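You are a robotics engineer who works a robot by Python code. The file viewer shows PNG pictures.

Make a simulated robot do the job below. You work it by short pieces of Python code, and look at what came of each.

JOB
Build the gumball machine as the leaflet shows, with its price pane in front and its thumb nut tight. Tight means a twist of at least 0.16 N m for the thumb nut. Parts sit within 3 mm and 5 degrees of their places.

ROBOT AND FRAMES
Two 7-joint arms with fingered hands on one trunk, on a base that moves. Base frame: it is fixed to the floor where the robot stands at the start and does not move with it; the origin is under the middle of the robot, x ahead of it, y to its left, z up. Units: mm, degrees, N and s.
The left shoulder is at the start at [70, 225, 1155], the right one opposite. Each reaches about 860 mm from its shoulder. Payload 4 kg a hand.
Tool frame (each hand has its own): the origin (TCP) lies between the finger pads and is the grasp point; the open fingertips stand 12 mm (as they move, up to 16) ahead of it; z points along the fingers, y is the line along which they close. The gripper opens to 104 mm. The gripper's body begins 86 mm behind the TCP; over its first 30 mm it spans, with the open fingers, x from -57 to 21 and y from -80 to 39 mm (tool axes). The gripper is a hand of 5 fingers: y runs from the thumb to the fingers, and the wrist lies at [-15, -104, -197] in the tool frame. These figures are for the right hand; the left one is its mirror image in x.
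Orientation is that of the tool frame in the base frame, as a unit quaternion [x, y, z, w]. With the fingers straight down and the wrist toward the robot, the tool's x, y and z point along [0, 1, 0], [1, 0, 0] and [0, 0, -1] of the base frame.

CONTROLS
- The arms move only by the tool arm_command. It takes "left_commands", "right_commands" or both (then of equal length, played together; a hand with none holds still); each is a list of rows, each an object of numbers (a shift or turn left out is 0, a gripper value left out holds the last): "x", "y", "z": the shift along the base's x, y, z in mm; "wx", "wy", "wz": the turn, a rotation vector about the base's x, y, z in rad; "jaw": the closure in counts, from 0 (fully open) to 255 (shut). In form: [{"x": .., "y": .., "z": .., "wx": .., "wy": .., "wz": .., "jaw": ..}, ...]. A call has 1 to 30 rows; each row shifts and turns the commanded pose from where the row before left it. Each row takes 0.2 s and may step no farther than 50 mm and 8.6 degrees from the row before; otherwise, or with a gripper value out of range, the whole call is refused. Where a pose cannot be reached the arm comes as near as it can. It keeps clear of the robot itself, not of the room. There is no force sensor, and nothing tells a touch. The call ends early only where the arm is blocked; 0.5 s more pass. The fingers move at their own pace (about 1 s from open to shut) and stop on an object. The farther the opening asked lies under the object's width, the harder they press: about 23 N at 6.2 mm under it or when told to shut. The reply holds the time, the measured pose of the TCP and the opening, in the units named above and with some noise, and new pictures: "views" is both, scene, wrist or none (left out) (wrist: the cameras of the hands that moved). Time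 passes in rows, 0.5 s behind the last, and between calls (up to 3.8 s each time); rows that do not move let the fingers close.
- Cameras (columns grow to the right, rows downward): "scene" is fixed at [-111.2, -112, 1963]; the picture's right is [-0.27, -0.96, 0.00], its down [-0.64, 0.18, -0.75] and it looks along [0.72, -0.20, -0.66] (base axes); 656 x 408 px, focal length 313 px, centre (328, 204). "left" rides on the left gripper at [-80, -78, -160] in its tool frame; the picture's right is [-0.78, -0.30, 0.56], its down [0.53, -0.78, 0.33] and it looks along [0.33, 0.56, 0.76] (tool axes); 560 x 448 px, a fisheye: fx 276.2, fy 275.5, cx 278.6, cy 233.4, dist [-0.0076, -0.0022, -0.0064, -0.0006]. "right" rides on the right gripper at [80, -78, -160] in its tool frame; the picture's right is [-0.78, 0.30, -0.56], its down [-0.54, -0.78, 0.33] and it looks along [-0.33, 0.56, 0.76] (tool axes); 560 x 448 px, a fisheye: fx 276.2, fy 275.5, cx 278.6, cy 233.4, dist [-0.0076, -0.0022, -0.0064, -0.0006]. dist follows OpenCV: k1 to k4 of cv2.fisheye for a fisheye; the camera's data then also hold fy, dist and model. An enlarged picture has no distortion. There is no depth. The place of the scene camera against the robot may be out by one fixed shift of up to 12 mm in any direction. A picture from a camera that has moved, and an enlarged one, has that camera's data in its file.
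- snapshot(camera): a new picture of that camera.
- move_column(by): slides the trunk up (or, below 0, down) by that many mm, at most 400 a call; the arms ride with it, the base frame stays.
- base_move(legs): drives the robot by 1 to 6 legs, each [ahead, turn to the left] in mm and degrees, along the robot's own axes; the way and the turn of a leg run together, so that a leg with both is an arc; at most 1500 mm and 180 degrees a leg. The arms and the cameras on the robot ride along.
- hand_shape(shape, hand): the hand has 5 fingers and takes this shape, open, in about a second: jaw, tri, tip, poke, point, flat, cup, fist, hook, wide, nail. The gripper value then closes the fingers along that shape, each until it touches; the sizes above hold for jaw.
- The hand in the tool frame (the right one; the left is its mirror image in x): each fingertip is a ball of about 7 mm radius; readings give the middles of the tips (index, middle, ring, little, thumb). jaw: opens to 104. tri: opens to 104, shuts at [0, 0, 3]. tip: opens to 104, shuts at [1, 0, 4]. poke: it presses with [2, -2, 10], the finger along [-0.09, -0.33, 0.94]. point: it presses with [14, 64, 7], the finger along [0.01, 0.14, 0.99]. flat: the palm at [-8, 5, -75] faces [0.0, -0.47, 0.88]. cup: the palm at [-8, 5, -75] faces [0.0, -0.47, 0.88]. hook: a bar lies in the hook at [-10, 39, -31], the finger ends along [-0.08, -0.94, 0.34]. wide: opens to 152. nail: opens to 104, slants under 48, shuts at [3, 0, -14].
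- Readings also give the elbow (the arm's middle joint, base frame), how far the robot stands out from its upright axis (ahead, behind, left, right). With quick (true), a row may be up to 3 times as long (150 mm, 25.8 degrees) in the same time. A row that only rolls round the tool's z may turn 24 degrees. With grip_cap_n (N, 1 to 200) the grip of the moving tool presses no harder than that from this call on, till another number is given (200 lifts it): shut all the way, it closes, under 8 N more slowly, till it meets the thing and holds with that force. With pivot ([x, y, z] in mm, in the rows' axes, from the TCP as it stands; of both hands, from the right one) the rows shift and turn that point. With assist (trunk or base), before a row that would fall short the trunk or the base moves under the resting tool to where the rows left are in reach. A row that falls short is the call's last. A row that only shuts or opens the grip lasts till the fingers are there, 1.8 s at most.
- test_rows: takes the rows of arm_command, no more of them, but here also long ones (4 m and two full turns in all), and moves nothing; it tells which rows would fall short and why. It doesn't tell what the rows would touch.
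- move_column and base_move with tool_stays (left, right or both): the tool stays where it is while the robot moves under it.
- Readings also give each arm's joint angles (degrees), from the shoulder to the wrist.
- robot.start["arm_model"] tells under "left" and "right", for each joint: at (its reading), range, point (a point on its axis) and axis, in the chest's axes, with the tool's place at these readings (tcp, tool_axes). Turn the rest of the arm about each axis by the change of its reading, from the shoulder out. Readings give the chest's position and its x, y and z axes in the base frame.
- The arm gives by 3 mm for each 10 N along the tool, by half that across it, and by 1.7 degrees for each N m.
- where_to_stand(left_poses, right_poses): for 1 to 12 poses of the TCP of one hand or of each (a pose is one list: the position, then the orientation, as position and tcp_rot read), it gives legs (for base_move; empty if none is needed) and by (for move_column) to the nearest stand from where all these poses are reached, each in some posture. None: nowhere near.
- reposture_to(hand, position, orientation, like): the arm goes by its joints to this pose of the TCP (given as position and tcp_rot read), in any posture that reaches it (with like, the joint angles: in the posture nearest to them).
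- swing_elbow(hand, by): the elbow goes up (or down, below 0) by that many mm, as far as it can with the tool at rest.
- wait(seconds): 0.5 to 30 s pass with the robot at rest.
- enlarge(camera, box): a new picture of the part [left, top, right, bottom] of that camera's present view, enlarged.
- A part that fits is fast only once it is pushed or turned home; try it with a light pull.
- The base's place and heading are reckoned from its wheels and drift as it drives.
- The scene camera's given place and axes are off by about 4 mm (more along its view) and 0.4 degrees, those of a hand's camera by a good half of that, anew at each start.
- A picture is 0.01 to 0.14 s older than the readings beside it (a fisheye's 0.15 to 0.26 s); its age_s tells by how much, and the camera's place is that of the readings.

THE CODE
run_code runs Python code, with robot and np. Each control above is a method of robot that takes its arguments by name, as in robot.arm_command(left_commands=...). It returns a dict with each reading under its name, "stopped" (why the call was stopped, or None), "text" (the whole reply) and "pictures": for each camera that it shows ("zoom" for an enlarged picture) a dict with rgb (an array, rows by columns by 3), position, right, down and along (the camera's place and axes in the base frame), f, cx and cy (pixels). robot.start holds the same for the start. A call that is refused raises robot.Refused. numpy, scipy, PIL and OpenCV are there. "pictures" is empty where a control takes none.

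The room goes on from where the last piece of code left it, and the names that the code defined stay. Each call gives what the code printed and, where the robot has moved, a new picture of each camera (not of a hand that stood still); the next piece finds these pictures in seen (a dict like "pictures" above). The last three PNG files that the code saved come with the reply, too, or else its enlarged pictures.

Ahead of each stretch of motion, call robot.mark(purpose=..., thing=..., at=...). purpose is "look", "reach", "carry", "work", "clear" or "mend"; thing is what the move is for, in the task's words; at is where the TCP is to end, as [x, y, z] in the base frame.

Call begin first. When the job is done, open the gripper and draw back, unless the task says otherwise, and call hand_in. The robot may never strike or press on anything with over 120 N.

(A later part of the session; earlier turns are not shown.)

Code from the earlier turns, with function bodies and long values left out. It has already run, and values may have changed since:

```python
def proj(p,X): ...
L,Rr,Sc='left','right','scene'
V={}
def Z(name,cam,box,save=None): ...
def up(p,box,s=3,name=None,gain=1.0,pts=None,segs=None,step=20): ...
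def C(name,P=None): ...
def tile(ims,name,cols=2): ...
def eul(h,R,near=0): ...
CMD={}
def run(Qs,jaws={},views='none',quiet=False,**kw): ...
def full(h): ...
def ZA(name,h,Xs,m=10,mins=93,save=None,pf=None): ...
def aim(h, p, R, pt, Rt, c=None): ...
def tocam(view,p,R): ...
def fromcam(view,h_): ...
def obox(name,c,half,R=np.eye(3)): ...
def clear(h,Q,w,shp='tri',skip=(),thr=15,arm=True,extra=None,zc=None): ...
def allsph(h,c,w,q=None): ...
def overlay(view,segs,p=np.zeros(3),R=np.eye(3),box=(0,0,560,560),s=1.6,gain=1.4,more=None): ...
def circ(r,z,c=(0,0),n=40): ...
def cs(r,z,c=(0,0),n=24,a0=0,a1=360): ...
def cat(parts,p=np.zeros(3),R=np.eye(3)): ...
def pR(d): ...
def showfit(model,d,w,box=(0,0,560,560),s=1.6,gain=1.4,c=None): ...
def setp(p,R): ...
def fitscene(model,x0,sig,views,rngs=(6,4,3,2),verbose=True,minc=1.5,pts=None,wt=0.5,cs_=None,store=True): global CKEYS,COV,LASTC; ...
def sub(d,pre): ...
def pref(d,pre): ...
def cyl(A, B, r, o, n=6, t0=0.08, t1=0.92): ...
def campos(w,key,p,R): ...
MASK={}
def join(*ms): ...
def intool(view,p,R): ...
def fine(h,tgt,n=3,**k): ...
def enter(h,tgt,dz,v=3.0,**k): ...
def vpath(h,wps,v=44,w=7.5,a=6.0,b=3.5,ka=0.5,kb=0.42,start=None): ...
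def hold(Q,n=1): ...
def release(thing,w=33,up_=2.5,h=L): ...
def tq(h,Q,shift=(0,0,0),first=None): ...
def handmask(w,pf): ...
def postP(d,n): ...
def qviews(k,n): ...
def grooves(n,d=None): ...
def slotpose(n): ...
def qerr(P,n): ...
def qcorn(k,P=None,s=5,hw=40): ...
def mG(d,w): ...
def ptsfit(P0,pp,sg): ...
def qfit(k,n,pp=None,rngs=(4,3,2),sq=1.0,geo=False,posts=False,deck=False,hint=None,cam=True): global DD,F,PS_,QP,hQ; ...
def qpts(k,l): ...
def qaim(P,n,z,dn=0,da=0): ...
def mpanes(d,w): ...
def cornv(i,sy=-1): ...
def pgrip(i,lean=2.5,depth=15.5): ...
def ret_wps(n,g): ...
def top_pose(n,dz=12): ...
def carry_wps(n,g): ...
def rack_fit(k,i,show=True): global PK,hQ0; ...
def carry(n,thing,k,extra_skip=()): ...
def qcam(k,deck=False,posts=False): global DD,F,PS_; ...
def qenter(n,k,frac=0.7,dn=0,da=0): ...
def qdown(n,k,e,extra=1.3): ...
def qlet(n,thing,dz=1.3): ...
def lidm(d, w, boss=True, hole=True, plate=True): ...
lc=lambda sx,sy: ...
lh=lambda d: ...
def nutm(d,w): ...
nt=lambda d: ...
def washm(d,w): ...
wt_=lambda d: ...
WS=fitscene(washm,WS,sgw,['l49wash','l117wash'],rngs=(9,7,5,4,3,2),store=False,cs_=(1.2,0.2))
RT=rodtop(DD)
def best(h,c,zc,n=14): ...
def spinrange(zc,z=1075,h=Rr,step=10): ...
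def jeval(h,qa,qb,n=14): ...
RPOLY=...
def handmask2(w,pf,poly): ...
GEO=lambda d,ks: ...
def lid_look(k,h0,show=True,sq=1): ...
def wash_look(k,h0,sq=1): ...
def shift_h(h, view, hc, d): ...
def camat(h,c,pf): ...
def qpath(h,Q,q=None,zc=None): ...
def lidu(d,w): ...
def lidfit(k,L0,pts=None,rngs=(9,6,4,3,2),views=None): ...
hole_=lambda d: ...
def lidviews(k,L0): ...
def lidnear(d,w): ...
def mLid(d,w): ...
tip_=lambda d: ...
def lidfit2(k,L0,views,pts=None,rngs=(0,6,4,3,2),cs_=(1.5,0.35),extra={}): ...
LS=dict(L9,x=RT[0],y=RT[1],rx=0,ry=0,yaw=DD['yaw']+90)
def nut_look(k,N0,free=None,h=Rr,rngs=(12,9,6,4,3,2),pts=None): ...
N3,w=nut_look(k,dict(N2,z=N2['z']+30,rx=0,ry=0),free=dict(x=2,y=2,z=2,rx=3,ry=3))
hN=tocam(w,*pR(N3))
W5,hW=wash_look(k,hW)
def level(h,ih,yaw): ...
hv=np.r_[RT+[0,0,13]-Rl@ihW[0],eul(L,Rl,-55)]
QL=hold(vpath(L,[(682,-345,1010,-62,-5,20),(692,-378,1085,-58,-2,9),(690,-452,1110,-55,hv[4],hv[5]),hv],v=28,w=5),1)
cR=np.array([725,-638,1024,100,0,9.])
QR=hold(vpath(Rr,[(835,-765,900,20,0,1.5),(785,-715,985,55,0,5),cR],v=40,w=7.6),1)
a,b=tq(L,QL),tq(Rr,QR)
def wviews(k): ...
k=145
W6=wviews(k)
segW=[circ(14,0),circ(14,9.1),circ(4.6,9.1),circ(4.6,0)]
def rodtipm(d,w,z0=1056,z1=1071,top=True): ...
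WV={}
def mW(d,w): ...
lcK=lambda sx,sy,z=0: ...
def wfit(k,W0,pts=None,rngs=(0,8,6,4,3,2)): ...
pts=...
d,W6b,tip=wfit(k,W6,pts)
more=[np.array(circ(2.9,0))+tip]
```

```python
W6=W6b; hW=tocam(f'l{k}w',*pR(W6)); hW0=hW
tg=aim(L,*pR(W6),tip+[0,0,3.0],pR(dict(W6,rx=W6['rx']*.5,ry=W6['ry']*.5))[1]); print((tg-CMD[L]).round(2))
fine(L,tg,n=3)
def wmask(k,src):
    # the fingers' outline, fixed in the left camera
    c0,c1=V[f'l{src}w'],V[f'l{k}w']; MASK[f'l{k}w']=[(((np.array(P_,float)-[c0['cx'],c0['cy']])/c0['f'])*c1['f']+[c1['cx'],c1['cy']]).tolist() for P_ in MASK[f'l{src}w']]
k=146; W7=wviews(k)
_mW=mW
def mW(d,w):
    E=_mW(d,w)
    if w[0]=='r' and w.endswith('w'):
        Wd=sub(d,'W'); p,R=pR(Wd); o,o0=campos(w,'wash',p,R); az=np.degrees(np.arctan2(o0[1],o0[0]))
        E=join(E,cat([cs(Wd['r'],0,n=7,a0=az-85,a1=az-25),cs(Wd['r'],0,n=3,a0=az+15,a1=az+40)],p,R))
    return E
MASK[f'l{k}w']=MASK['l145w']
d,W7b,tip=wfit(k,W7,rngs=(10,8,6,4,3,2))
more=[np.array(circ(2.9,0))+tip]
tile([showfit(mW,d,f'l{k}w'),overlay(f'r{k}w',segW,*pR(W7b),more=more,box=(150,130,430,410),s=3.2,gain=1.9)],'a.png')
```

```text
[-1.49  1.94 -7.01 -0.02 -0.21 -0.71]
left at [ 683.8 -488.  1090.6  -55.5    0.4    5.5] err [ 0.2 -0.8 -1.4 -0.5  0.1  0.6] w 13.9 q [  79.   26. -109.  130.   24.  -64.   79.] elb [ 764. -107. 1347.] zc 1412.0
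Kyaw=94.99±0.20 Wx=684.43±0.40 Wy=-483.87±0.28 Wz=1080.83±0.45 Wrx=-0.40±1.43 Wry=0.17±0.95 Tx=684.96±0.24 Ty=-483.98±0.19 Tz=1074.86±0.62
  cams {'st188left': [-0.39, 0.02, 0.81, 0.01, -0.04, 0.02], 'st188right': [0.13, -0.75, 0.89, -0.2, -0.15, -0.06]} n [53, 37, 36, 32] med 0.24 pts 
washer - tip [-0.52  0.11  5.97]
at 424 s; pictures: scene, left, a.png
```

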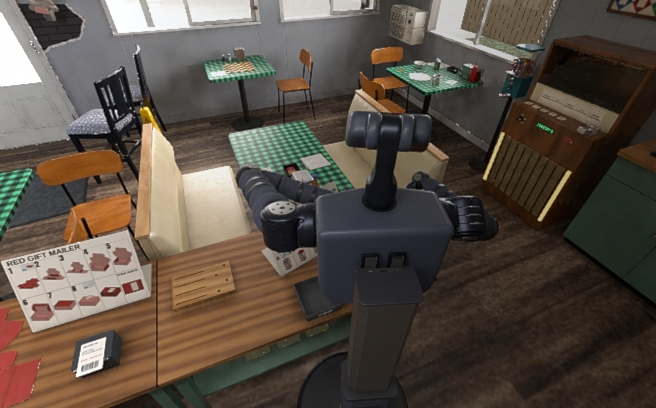

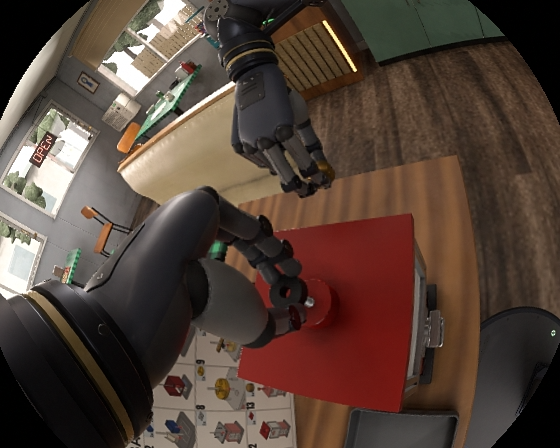

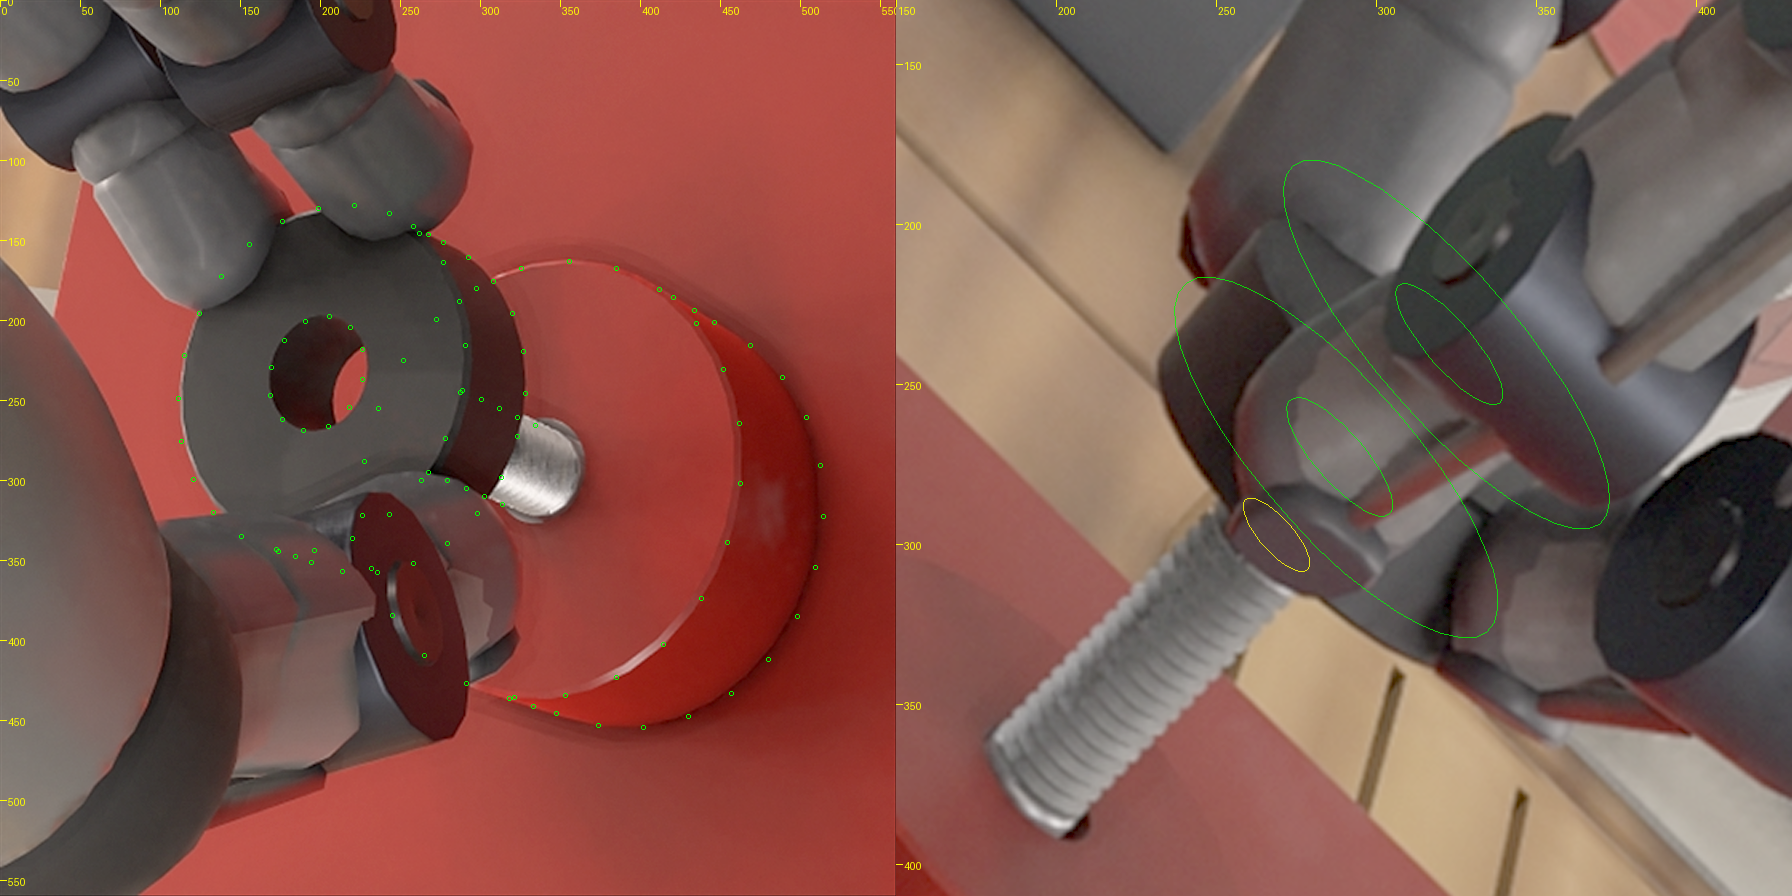

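```python
WV[f'r{k}w']=dict(top=False,z1=1068); WV[f'l{k}w']=dict(top=False,z0=1054,z1=1059)
W7=dict(WS,**setp(*fromcam(f'l{k}w',hW)))
d,W7b,tip=wfit(k,W7,rngs=(4,3,3,2))
more=[np.array(circ(2.9,0))+tip]
tile([showfit(mW,d,f'l{k}w'),overlay(f'r{k}w',segW,*pR(W7b),more=more,box=(150,130,430,410),s=3.2,gain=1.9)],'a.png')
```

```text
Kyaw=94.97±0.20 Wx=685.84±0.39 Wy=-484.33±0.27 Wz=1078.74±0.38 Wrx=-1.32±1.29 Wry=-0.73±1.07 Tx=684.90±0.22 Ty=-484.37±0.17 Tz=1074.57±0.70
  cams {'st188left': [-0.26, 0.22, 0.94, -0.02, -0.03, 0.01], 'st188right': [0.68, -0.68, 0.15, -0.15, -0.07, -0.07]} n [55, 41, 33, 32] med 0.26 pts 
washer - tip [0.94 0.04 4.17]
at 424 s; pictures: a.png
```

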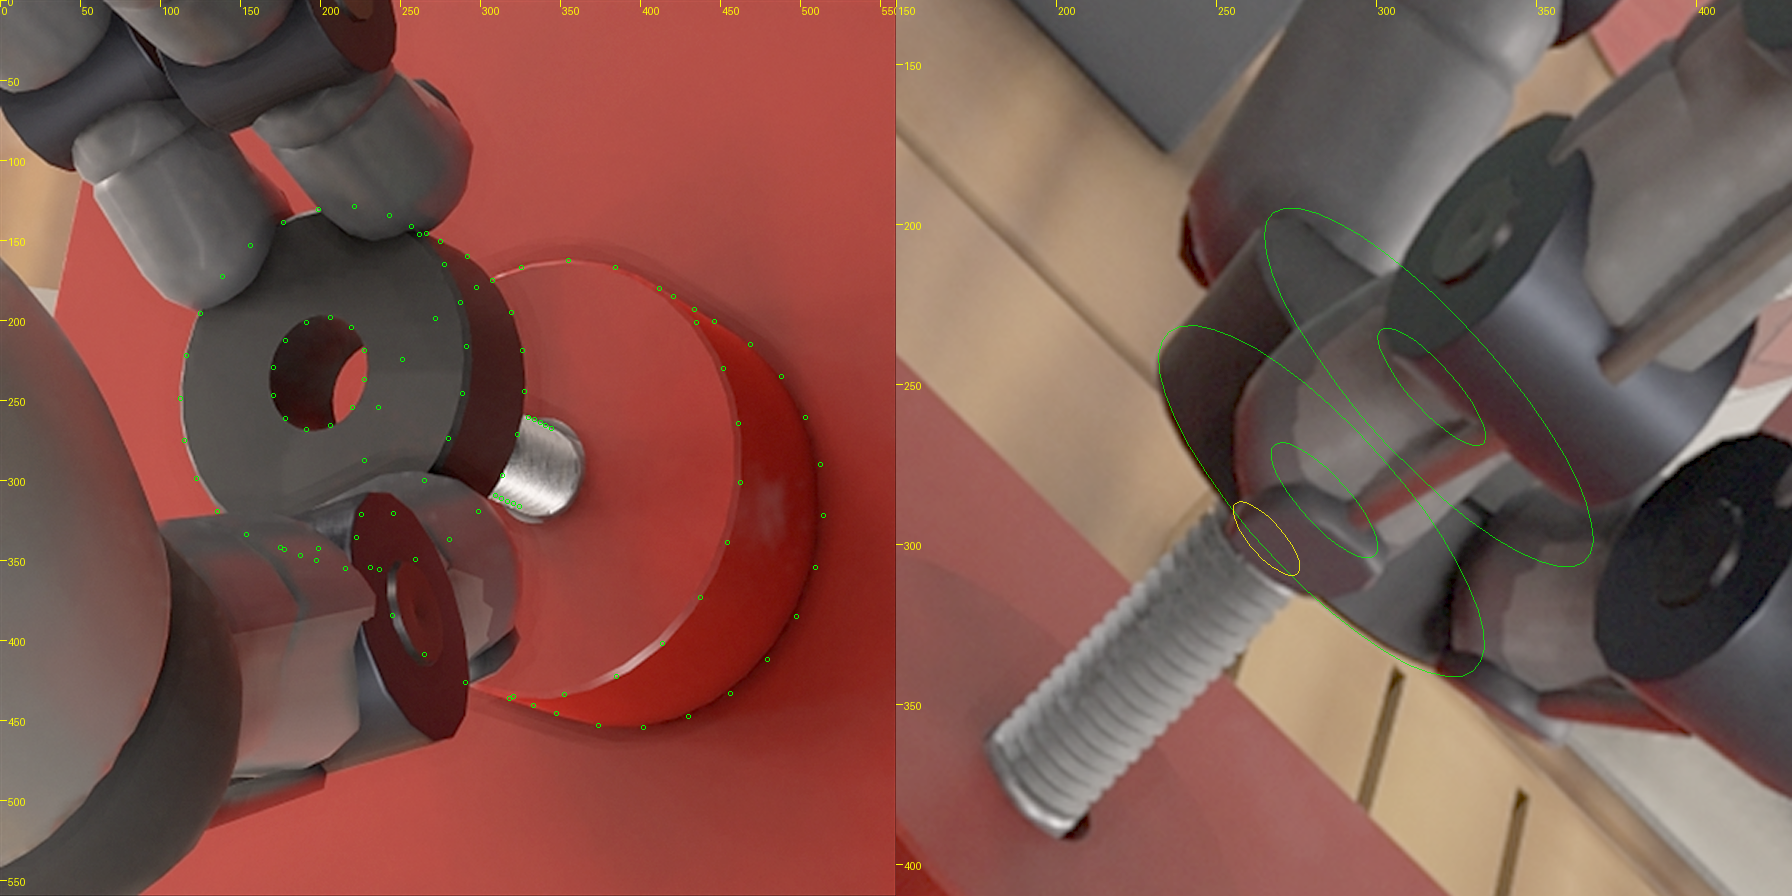

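```python
W7=W7b; hW=tocam(f'l{k}w',*pR(W7))
tg=aim(L,*pR(W7),np.r_[tip[0]+0.1,tip[1],W7['z']-1.2],pR(dict(W7,rx=W7['rx']*.6,ry=W7['ry']*.6))[1]); print((tg-CMD[L]).round(2))
enter(L,tg,9,v=2.8)
k=147; W8=wviews(k); MASK[f'l{k}w']=MASK['l145w']; WV[f'r{k}w']=dict(top=False,z1=1061,z0=1054); WV[f'l{k}w']=dict(top=False,z0=1053,z1=1054)
d,W8b,tip=wfit(k,W8,rngs=(6,4,3,2)); print(intool(f'l{k}w',*pR(W8b))[0].round(1))
more=[np.array(circ(2.9,0))+tip]
tile([showfit(mW,d,f'l{k}w'),overlay(f'r{k}w',segW,*pR(W8b),more=more,box=(150,130,430,410),s=3.2,gain=1.9)],'a.png')
```

```text
[-0.77 -0.16 -1.22  0.   -0.06 -0.6 ]
left at [ 682.7 -489.4 1081.1  -55.5    0.4    4.7] err [-0.2 -2.1 -0.7 -0.5  0.2  0.4] w 13.9 q [  78.   26. -109.  128.   24.  -64.   79.] elb [ 766. -113. 1338.] zc 1412.0
Kyaw=94.99±0.20 Wx=684.52±0.38 Wy=-484.24±0.27 Wz=1069.00±0.41 Wrx=0.15±1.37 Wry=0.09±0.90 Tx=684.89±0.23 Ty=-484.42±0.15 Tz=1074.57±0.70
  cams {'st189left': [-0.33, 0.24, 0.03, -0.02, -0.06, 0.04], 'st189right': [0.33, -0.87, 0.76, -0.18, -0.11, -0.03]} n [53, 37, 33, 27] med 0.29 pts 
washer - tip [-0.37  0.18 -5.56]
[ 2.9 -4.9 10.9]
at 425 s; pictures: scene, left, a.png
```

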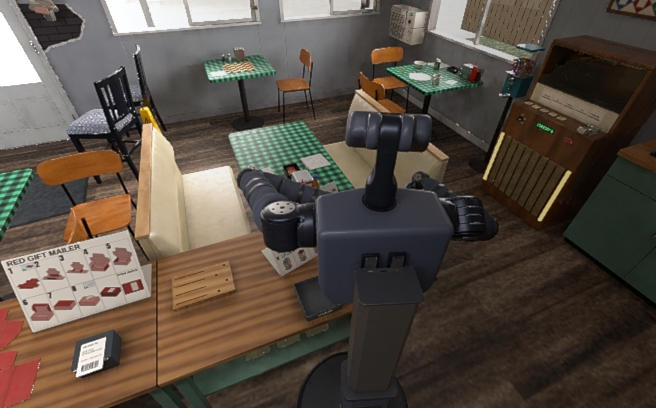

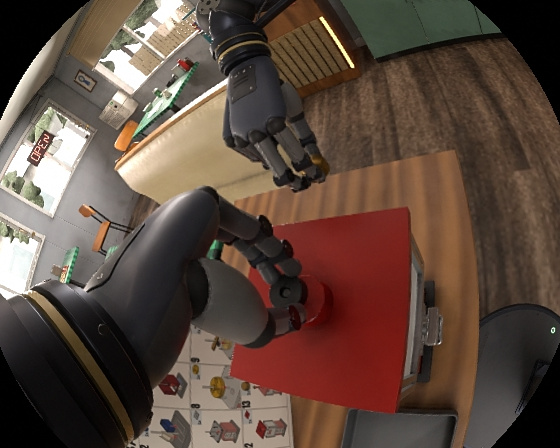

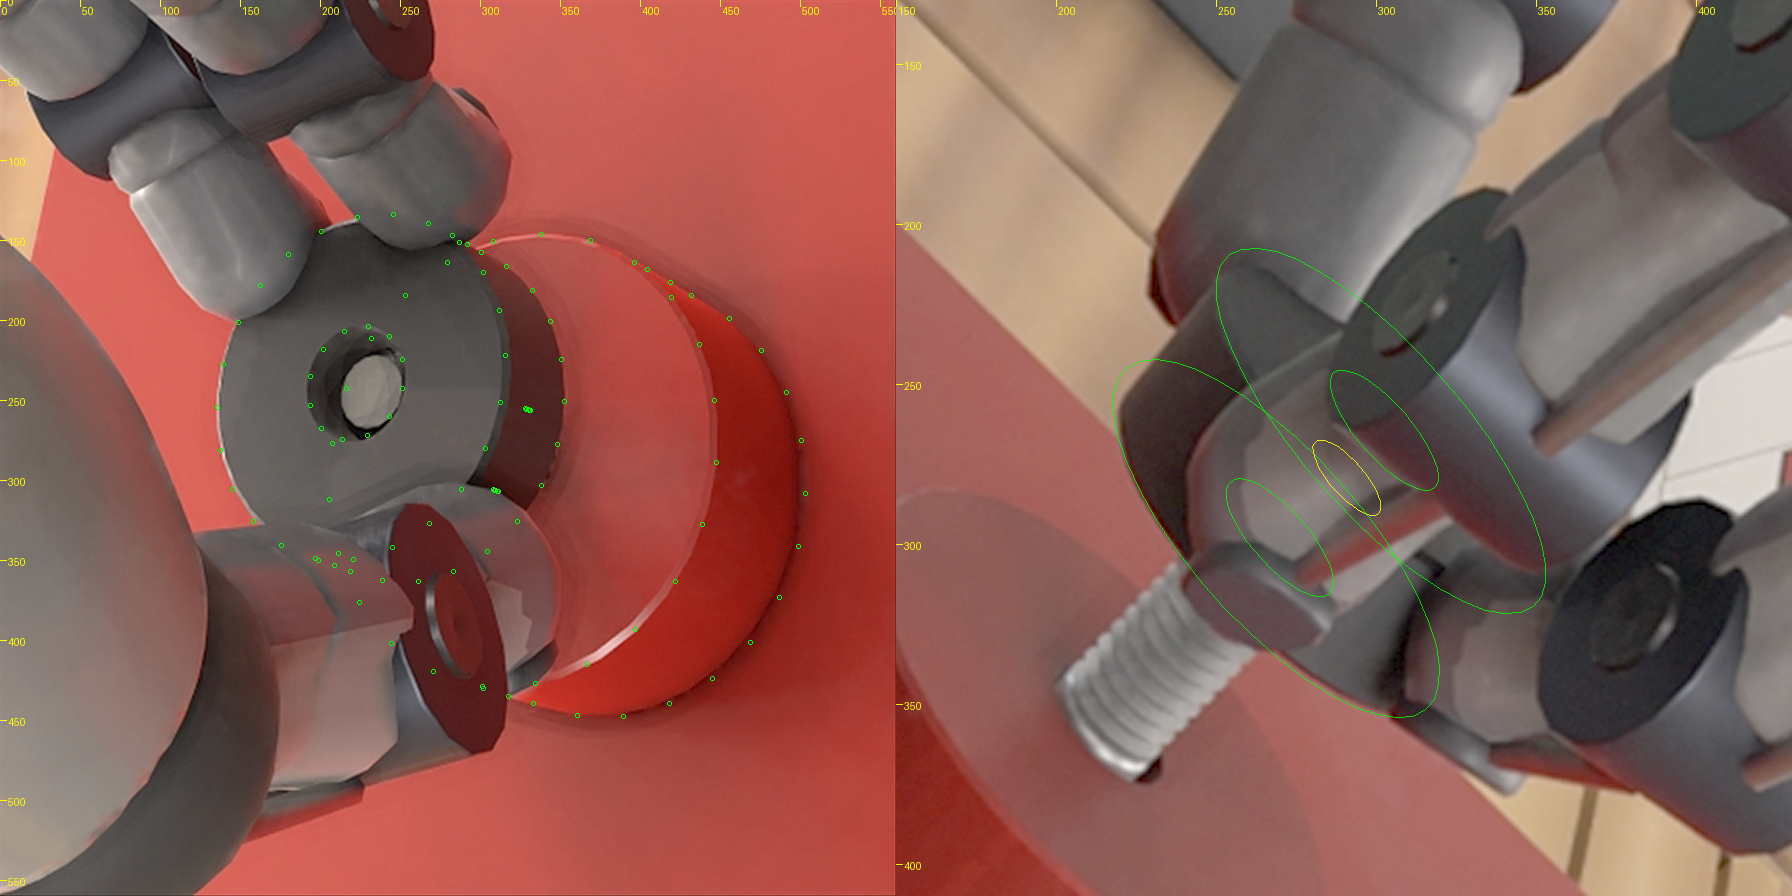

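```python
W8=W8b; hW=tocam(f'l{k}w',*pR(W8))
tg=CMD[L]+[0.2,-0.1,-(W8['z']-1053.2),0,0,0]
run({L:hold(vpath(L,[tg],v=5.5,a=3.5,b=2.5),1)})
k=148; W9=wviews(k); MASK[f'l{k}w']=MASK['l145w']
tile([overlay(f'l{k}w',segW,*pR(W9)),up(V[f'r{k}w'],(130,130,430,430),2.98,gain=1.9,step=50)],'a.png'); print(pR(W9)[0])
```

```text
left at [ 683.1 -488.9 1065.4  -55.5    0.4    4.7] err [ 0.  -1.5 -0.6 -0.5  0.2  0.4] w 15.2 q [  76.   26. -110.  127.   21.  -63.   79.] elb [ 761. -107. 1330.] zc 1412.0
[ 684.18 -485.13 1054.32]
at 426 s; pictures: scene, left, a.png
```

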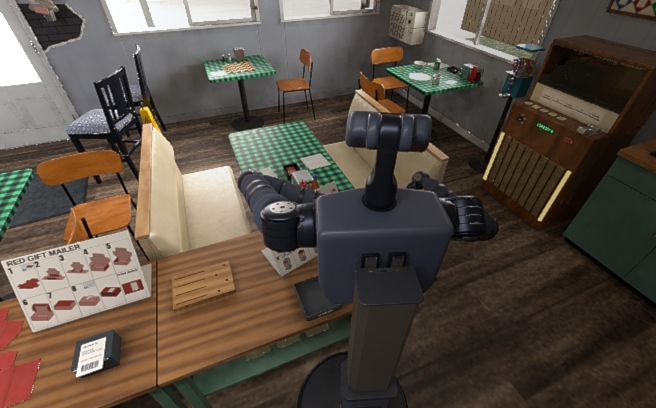

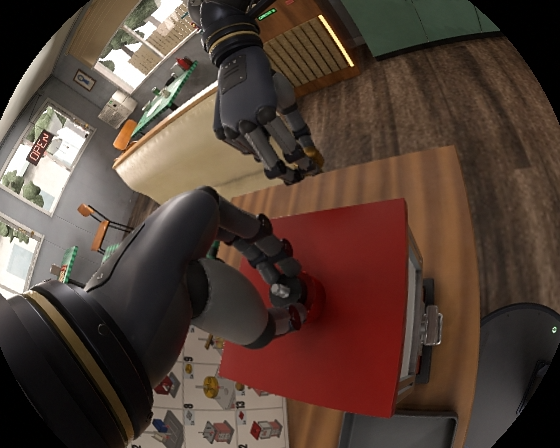

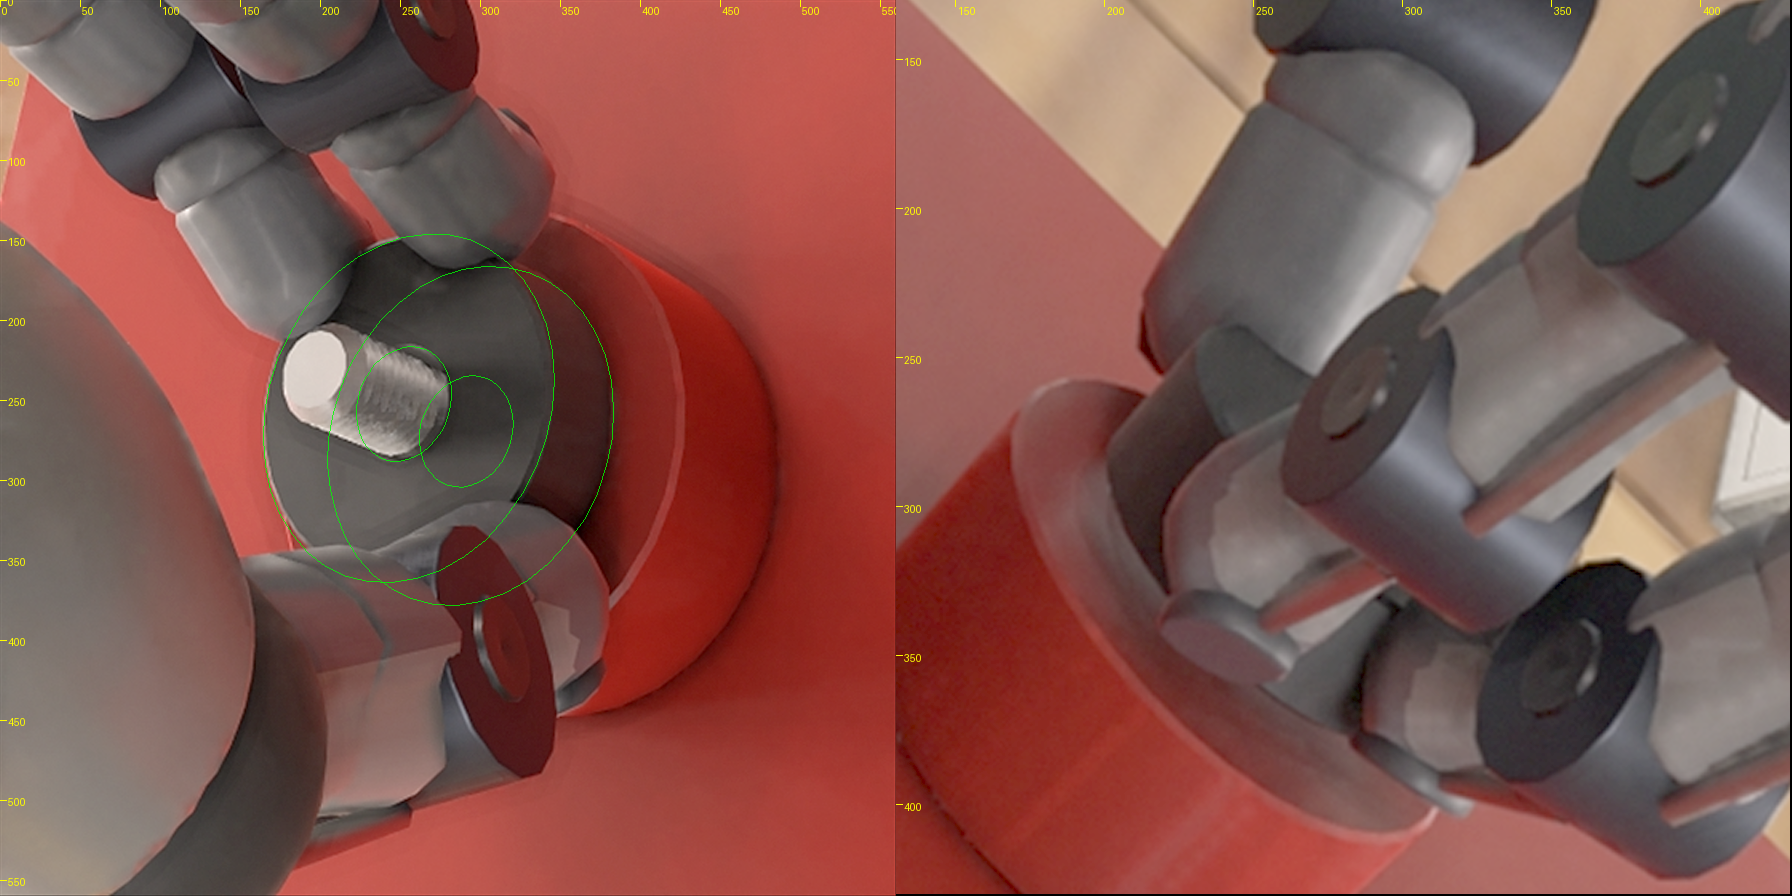

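```python
Z('lf13',L,(200,372,300,448)); Z('lf13r',Rr,(345,150,445,250))
tile([up(V['lf13'],(0,0,V['lf13']['rgb'].shape[1],V['lf13']['rgb'].shape[0]),1.6,gain=1.1,step=0).rotate(-90,expand=True),up(V['lf13r'],(0,0,560,560),1.4,gain=1.1,step=0)],'a.png')
N4,w=nut_look(k,dict(N3,**setp(*fromcam(f'r{k}w',hN))),free=dict(x=1.5,y=1.5,z=1.5,rx=3,ry=3)); ihN=intool(w,*pR(N4)); hN=tocam(w,*pR(N4))
obox('washer',[RT[0],RT[1],1057.4],[14,14,4.6])
pfl=full(L)
for c in[(670,-340,988,-65,-8,30),(685,-335,990,-75,-12,28),(690,-335,990,-85,-20,25),(680,-335,1000,-75,-12,20)]:
    c=np.array(c,float); q=camat(L,c,pfl); s=CMD[L]
    Q=vpath(L,[s+[0,0,20,0,0,0],s+[2,14,42,0,0,0],(690,-385,1090,-62,c[4]*.4,c[5]*.45),c],v=34,w=6); J=qpath(L,Q)
    print(c,q['position'].round(0),proj(q,RT).round(0),len(Q),tq(L,Q),J[-1].round(0),np.abs(J[:,5]).min().round(),J[:,3].max().round()); clear(L,Q[3:],40,thr=25)
    g=[]
    for y in range(-45,241,15):
        A=allsph(L,c,40);B_=allsph(Rr,np.array([*RT[:2],1074,y,0,0.]),50); g.append((np.linalg.norm(A[:,None,:3]-B_[None,:,:3],axis=2)-A[:,None,3]-B_[None,:,3]).min())
    print('  gap',np.round(min(g)))
```

```text
x=726.16±0.34 y=-638.12±0.57 z=1010.96±0.63 rx=7.91±0.90 ry=1.65±1.06
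  cams {'st190right': [-0.0, 0.0, 0.0, 0.0, 0.0, -0.0]} n [27] med 0.34 pts 
nut in tool [-0.5  0.3 11.5] [-0.    0.01 -1.  ]
[ 670. -340.  988.  -65.   -8.   30.] [ 518. -255. 1077.] [263. 114.] 13 ok [  40.   62. -110.  125.  -65.  -38.  102.    0.    0.] 36.0 141.0
clear: fing/lid 22@4, fing/rod 25@0
  gap 79.0
[ 685. -335.  990.  -75.  -12.   28.] [ 542. -234. 1077.] [253. 117.] 13 ok [  44.   64. -108.  123.  -67.  -26.  102.    0.    0.] 26.0 142.0
clear: fing/lid 23@4, fing/rod 25@0
  gap 81.0
[ 690. -335.  990.  -85.  -20.   25.] [ 550. -224. 1069.] [232. 128.] 14 ok [  51.   63. -114.  123.  -67.  -25.   95.    0.    0.] 25.0 142.0
clear: fing/rod 24@0
  gap 82.0
[ 680. -335. 1000.  -75.  -12.   20.] [ 541. -247. 1105.] [241. 116.] 13 ok [  55.   63. -116.  129.  -39.  -30.   78.    0.    0.] 30.0 141.0
clear: fing/lid 23@4, fing/rod 25@0
  gap 74.0
at 426 s; pictures: scene, a.png
```

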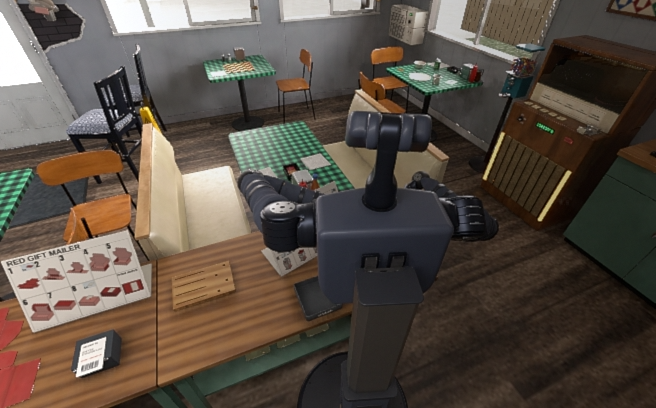

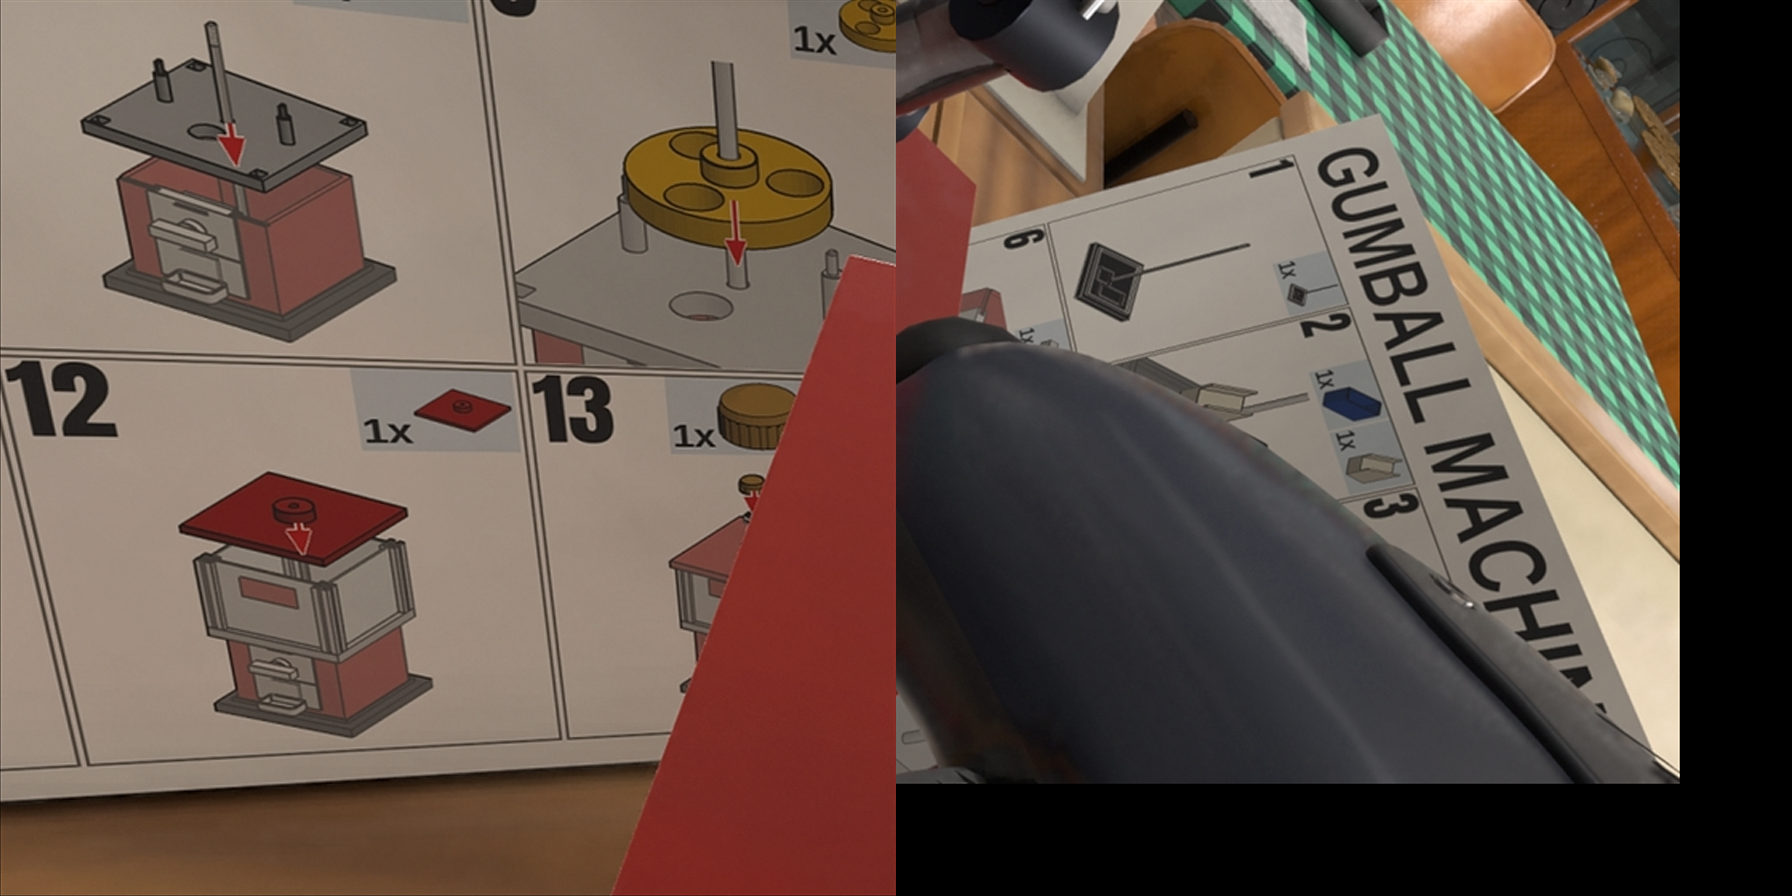

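```python
cO=np.array([685,-335,984,-75,-12,28.]); s=CMD[L]+[0,0,1.5,0,0,0]
QL=vpath(L,[s+[0,0,20,0,0,0],s+[3,14,42,0,0,0],(695,-385,1090,-62,-5,13),cO],v=34,w=6,start=s)
Rn=level(Rr,ihN,205); hvN=np.r_[RT+[0,0,12]-Rn@ihN[0],eul(Rr,Rn,205)]; print(hvN.round(1))
QR=vpath(Rr,[(733,-628,1080,122,0,5),(712,-548,1110,165,0,2),(690,-495,1106,195,hvN[4],hvN[5]),hvN],v=36,w=7.8)
QR=hold(np.vstack([[CMD[Rr]]*2,QR]),1); N=len(QR); QL=np.vstack([QL]+[QL[-1:]]*(N-len(QL)))
a,b=tq(L,QL),tq(Rr,QR); print(len(QL),len(QR),a,b); clear(Rr,QR,30,thr=25,extra=[[0,0,2,10],[12,0,7,5],[-12,0,7,5]]); print(qpath(Rr,QR)[[-6,-3,-1]].round(0))
g=[]
for cl,cr in zip(QL,QR):
    A=allsph(L,cl,42);B_=allsph(Rr,cr,30); g.append((np.linalg.norm(A[:,None,:3]-B_[None,:,:3],axis=2)-A[:,None,3]-B_[None,:,3]).min())
print(np.round(g))
```

```text
[ 685.7 -484.6 1098.   205.    -0.1    0.7]
22 22 ok ok
clear: held/rod 12@20, thumb/rod 20@20, fing/rod 21@20, held/washer 24@20
[[  70.   11.  -85.   90.  101. -115. -126.    0.    0.]
 [  72.    9.  -88.   90.  100. -115. -131.    0.    0.]
 [  72.    9.  -89.   90.   99. -115. -131.    0.    0.]]
[ 76.  80.  92. 116. 140. 162. 181. 194. 198. 194. 185. 176. 167. 155. 144. 136. 131. 126. 122. 120. 119. 119.]
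at 426 s; pictures: scene
```

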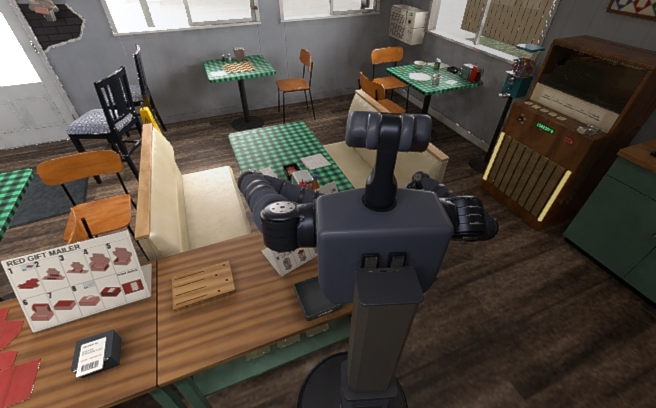

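```python
Rn=level(Rr,ihN,200); hvN=np.r_[RT+[0,0,12]-Rn@ihN[0],eul(Rr,Rn,200)]
QR=hold(vpath(Rr,[(733,-628,1080,120,0,5),(712,-548,1110,162,0,2),(690,-495,1106,191,hvN[4],hvN[5]),hvN],v=36,w=7.8),1)
assert tq(Rr,QR)=='ok'
release('washer',w=42,up_=1.5,h=L)
QL=vpath(L,[s+[0,0,20,0,0,0],s+[3,14,42,0,0,0],(695,-385,1090,-62,-5,13),cO],v=34,w=6)
robot.mark(purpose='carry',thing='thumb nut',at=[float(RT[0]),float(RT[1]),1085.0])
run({L:QL,Rr:QR},views='wrist')
```

```text
left at [ 683.3 -489.1 1065.9  -55.5    0.4    4.7] err [ 0.2 -1.7 -1.6 -0.5  0.2  0.4] w 42.1 q [  76.   26. -110.  127.   21.  -63.   78.] elb [ 760. -113. 1327.] zc 1412.0

left at [ 685.4 -335.8  983.2  -75.5  -11.8   28.4] err [ 0.4 -0.8 -0.8 -0.5  0.2  0.4] w 42.0 q [  41.   64. -106.  121.  -72.  -25.  105.] elb [ 612.   92. 1286.] zc 1414.9
right at [ 686.8 -485.  1097.4  199.5    0.1    0.8] err [ 1.1 -0.3 -0.6 -0.5  0.2  0.1] w 24.5 q [  80.    9. -100.   89.  109. -104. -130.] elb [ 652. -708. 1355.] zc 1414.9
at 432 s; pictures: scene, right, left
```

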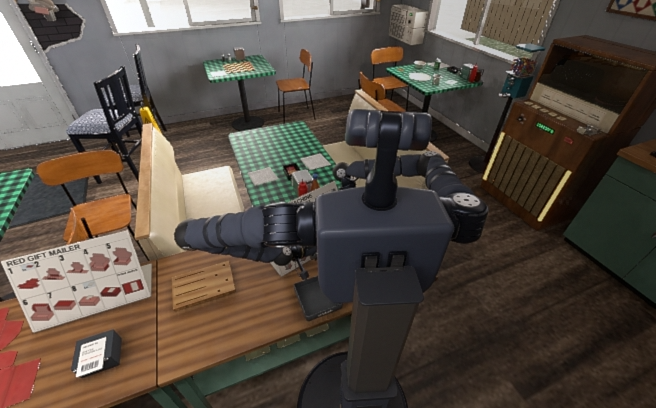

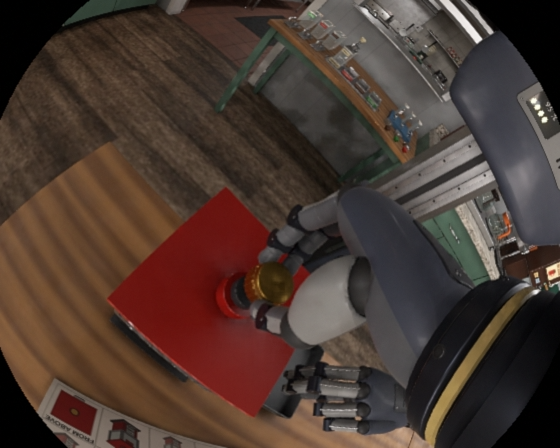

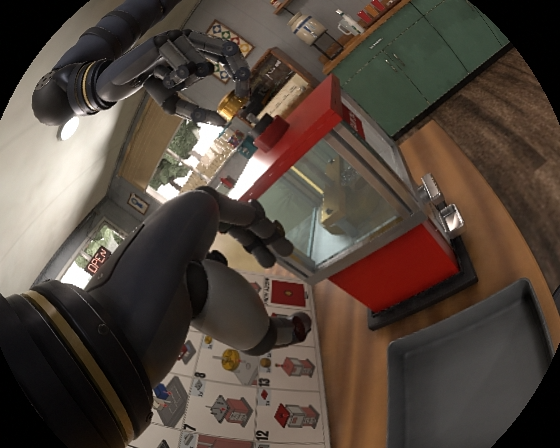

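```python
WD=dict(WS,x=RT[0],y=RT[1],z=LS['z']+17.14,rx=0,ry=0)
def nviews(k,lid=True):
    pfl=full(L); pfr=full(Rr); V['tmp']=pfr; p,R=fromcam('tmp',hN); pl_,Rl_=pR(LS)
    for h,pf in((L,pfl),(Rr,pfr)):
        ZA(f'{h[0]}{k}n',h,[np.r_[RT[:2],1095],np.r_[RT[:2],1045]],pf=pf)
        if lid:
            w=f'{h[0]}{k}lid'; ZA(w,h,[pl_+Rl_@[a*86,b*86,-5] for a in(1,-1) for b in(1,-1)],m=4,pf=pf)
            if h==L: handmask(w,pf)
            else: handmask2(w,pf,RPOLY)
    handmask2(f'r{k}n',pfr,RPOLY)
    return dict(N4,**setp(p,R))
k=149; N5=nviews(k)
segN=[circ(16.25,0),circ(16.25,12),circ(14.9,16.8)]
mo=lambda:[np.array(circ(2.9,0))+RT,np.array(circ(19.7,0))+pR(WD)[0],np.array(circ(14,9.1))+pR(WD)[0]]
tile([overlay(f'{h}{k}n',segN,*pR(N5),more=mo()) for h in 'lr']+[showfit(lidm,LS,f'{h}{k}lid',c=C(f'{h}{k}lid')) for h in 'lr'],'a.png')
```

```text
at 432 s; pictures: a.png
```

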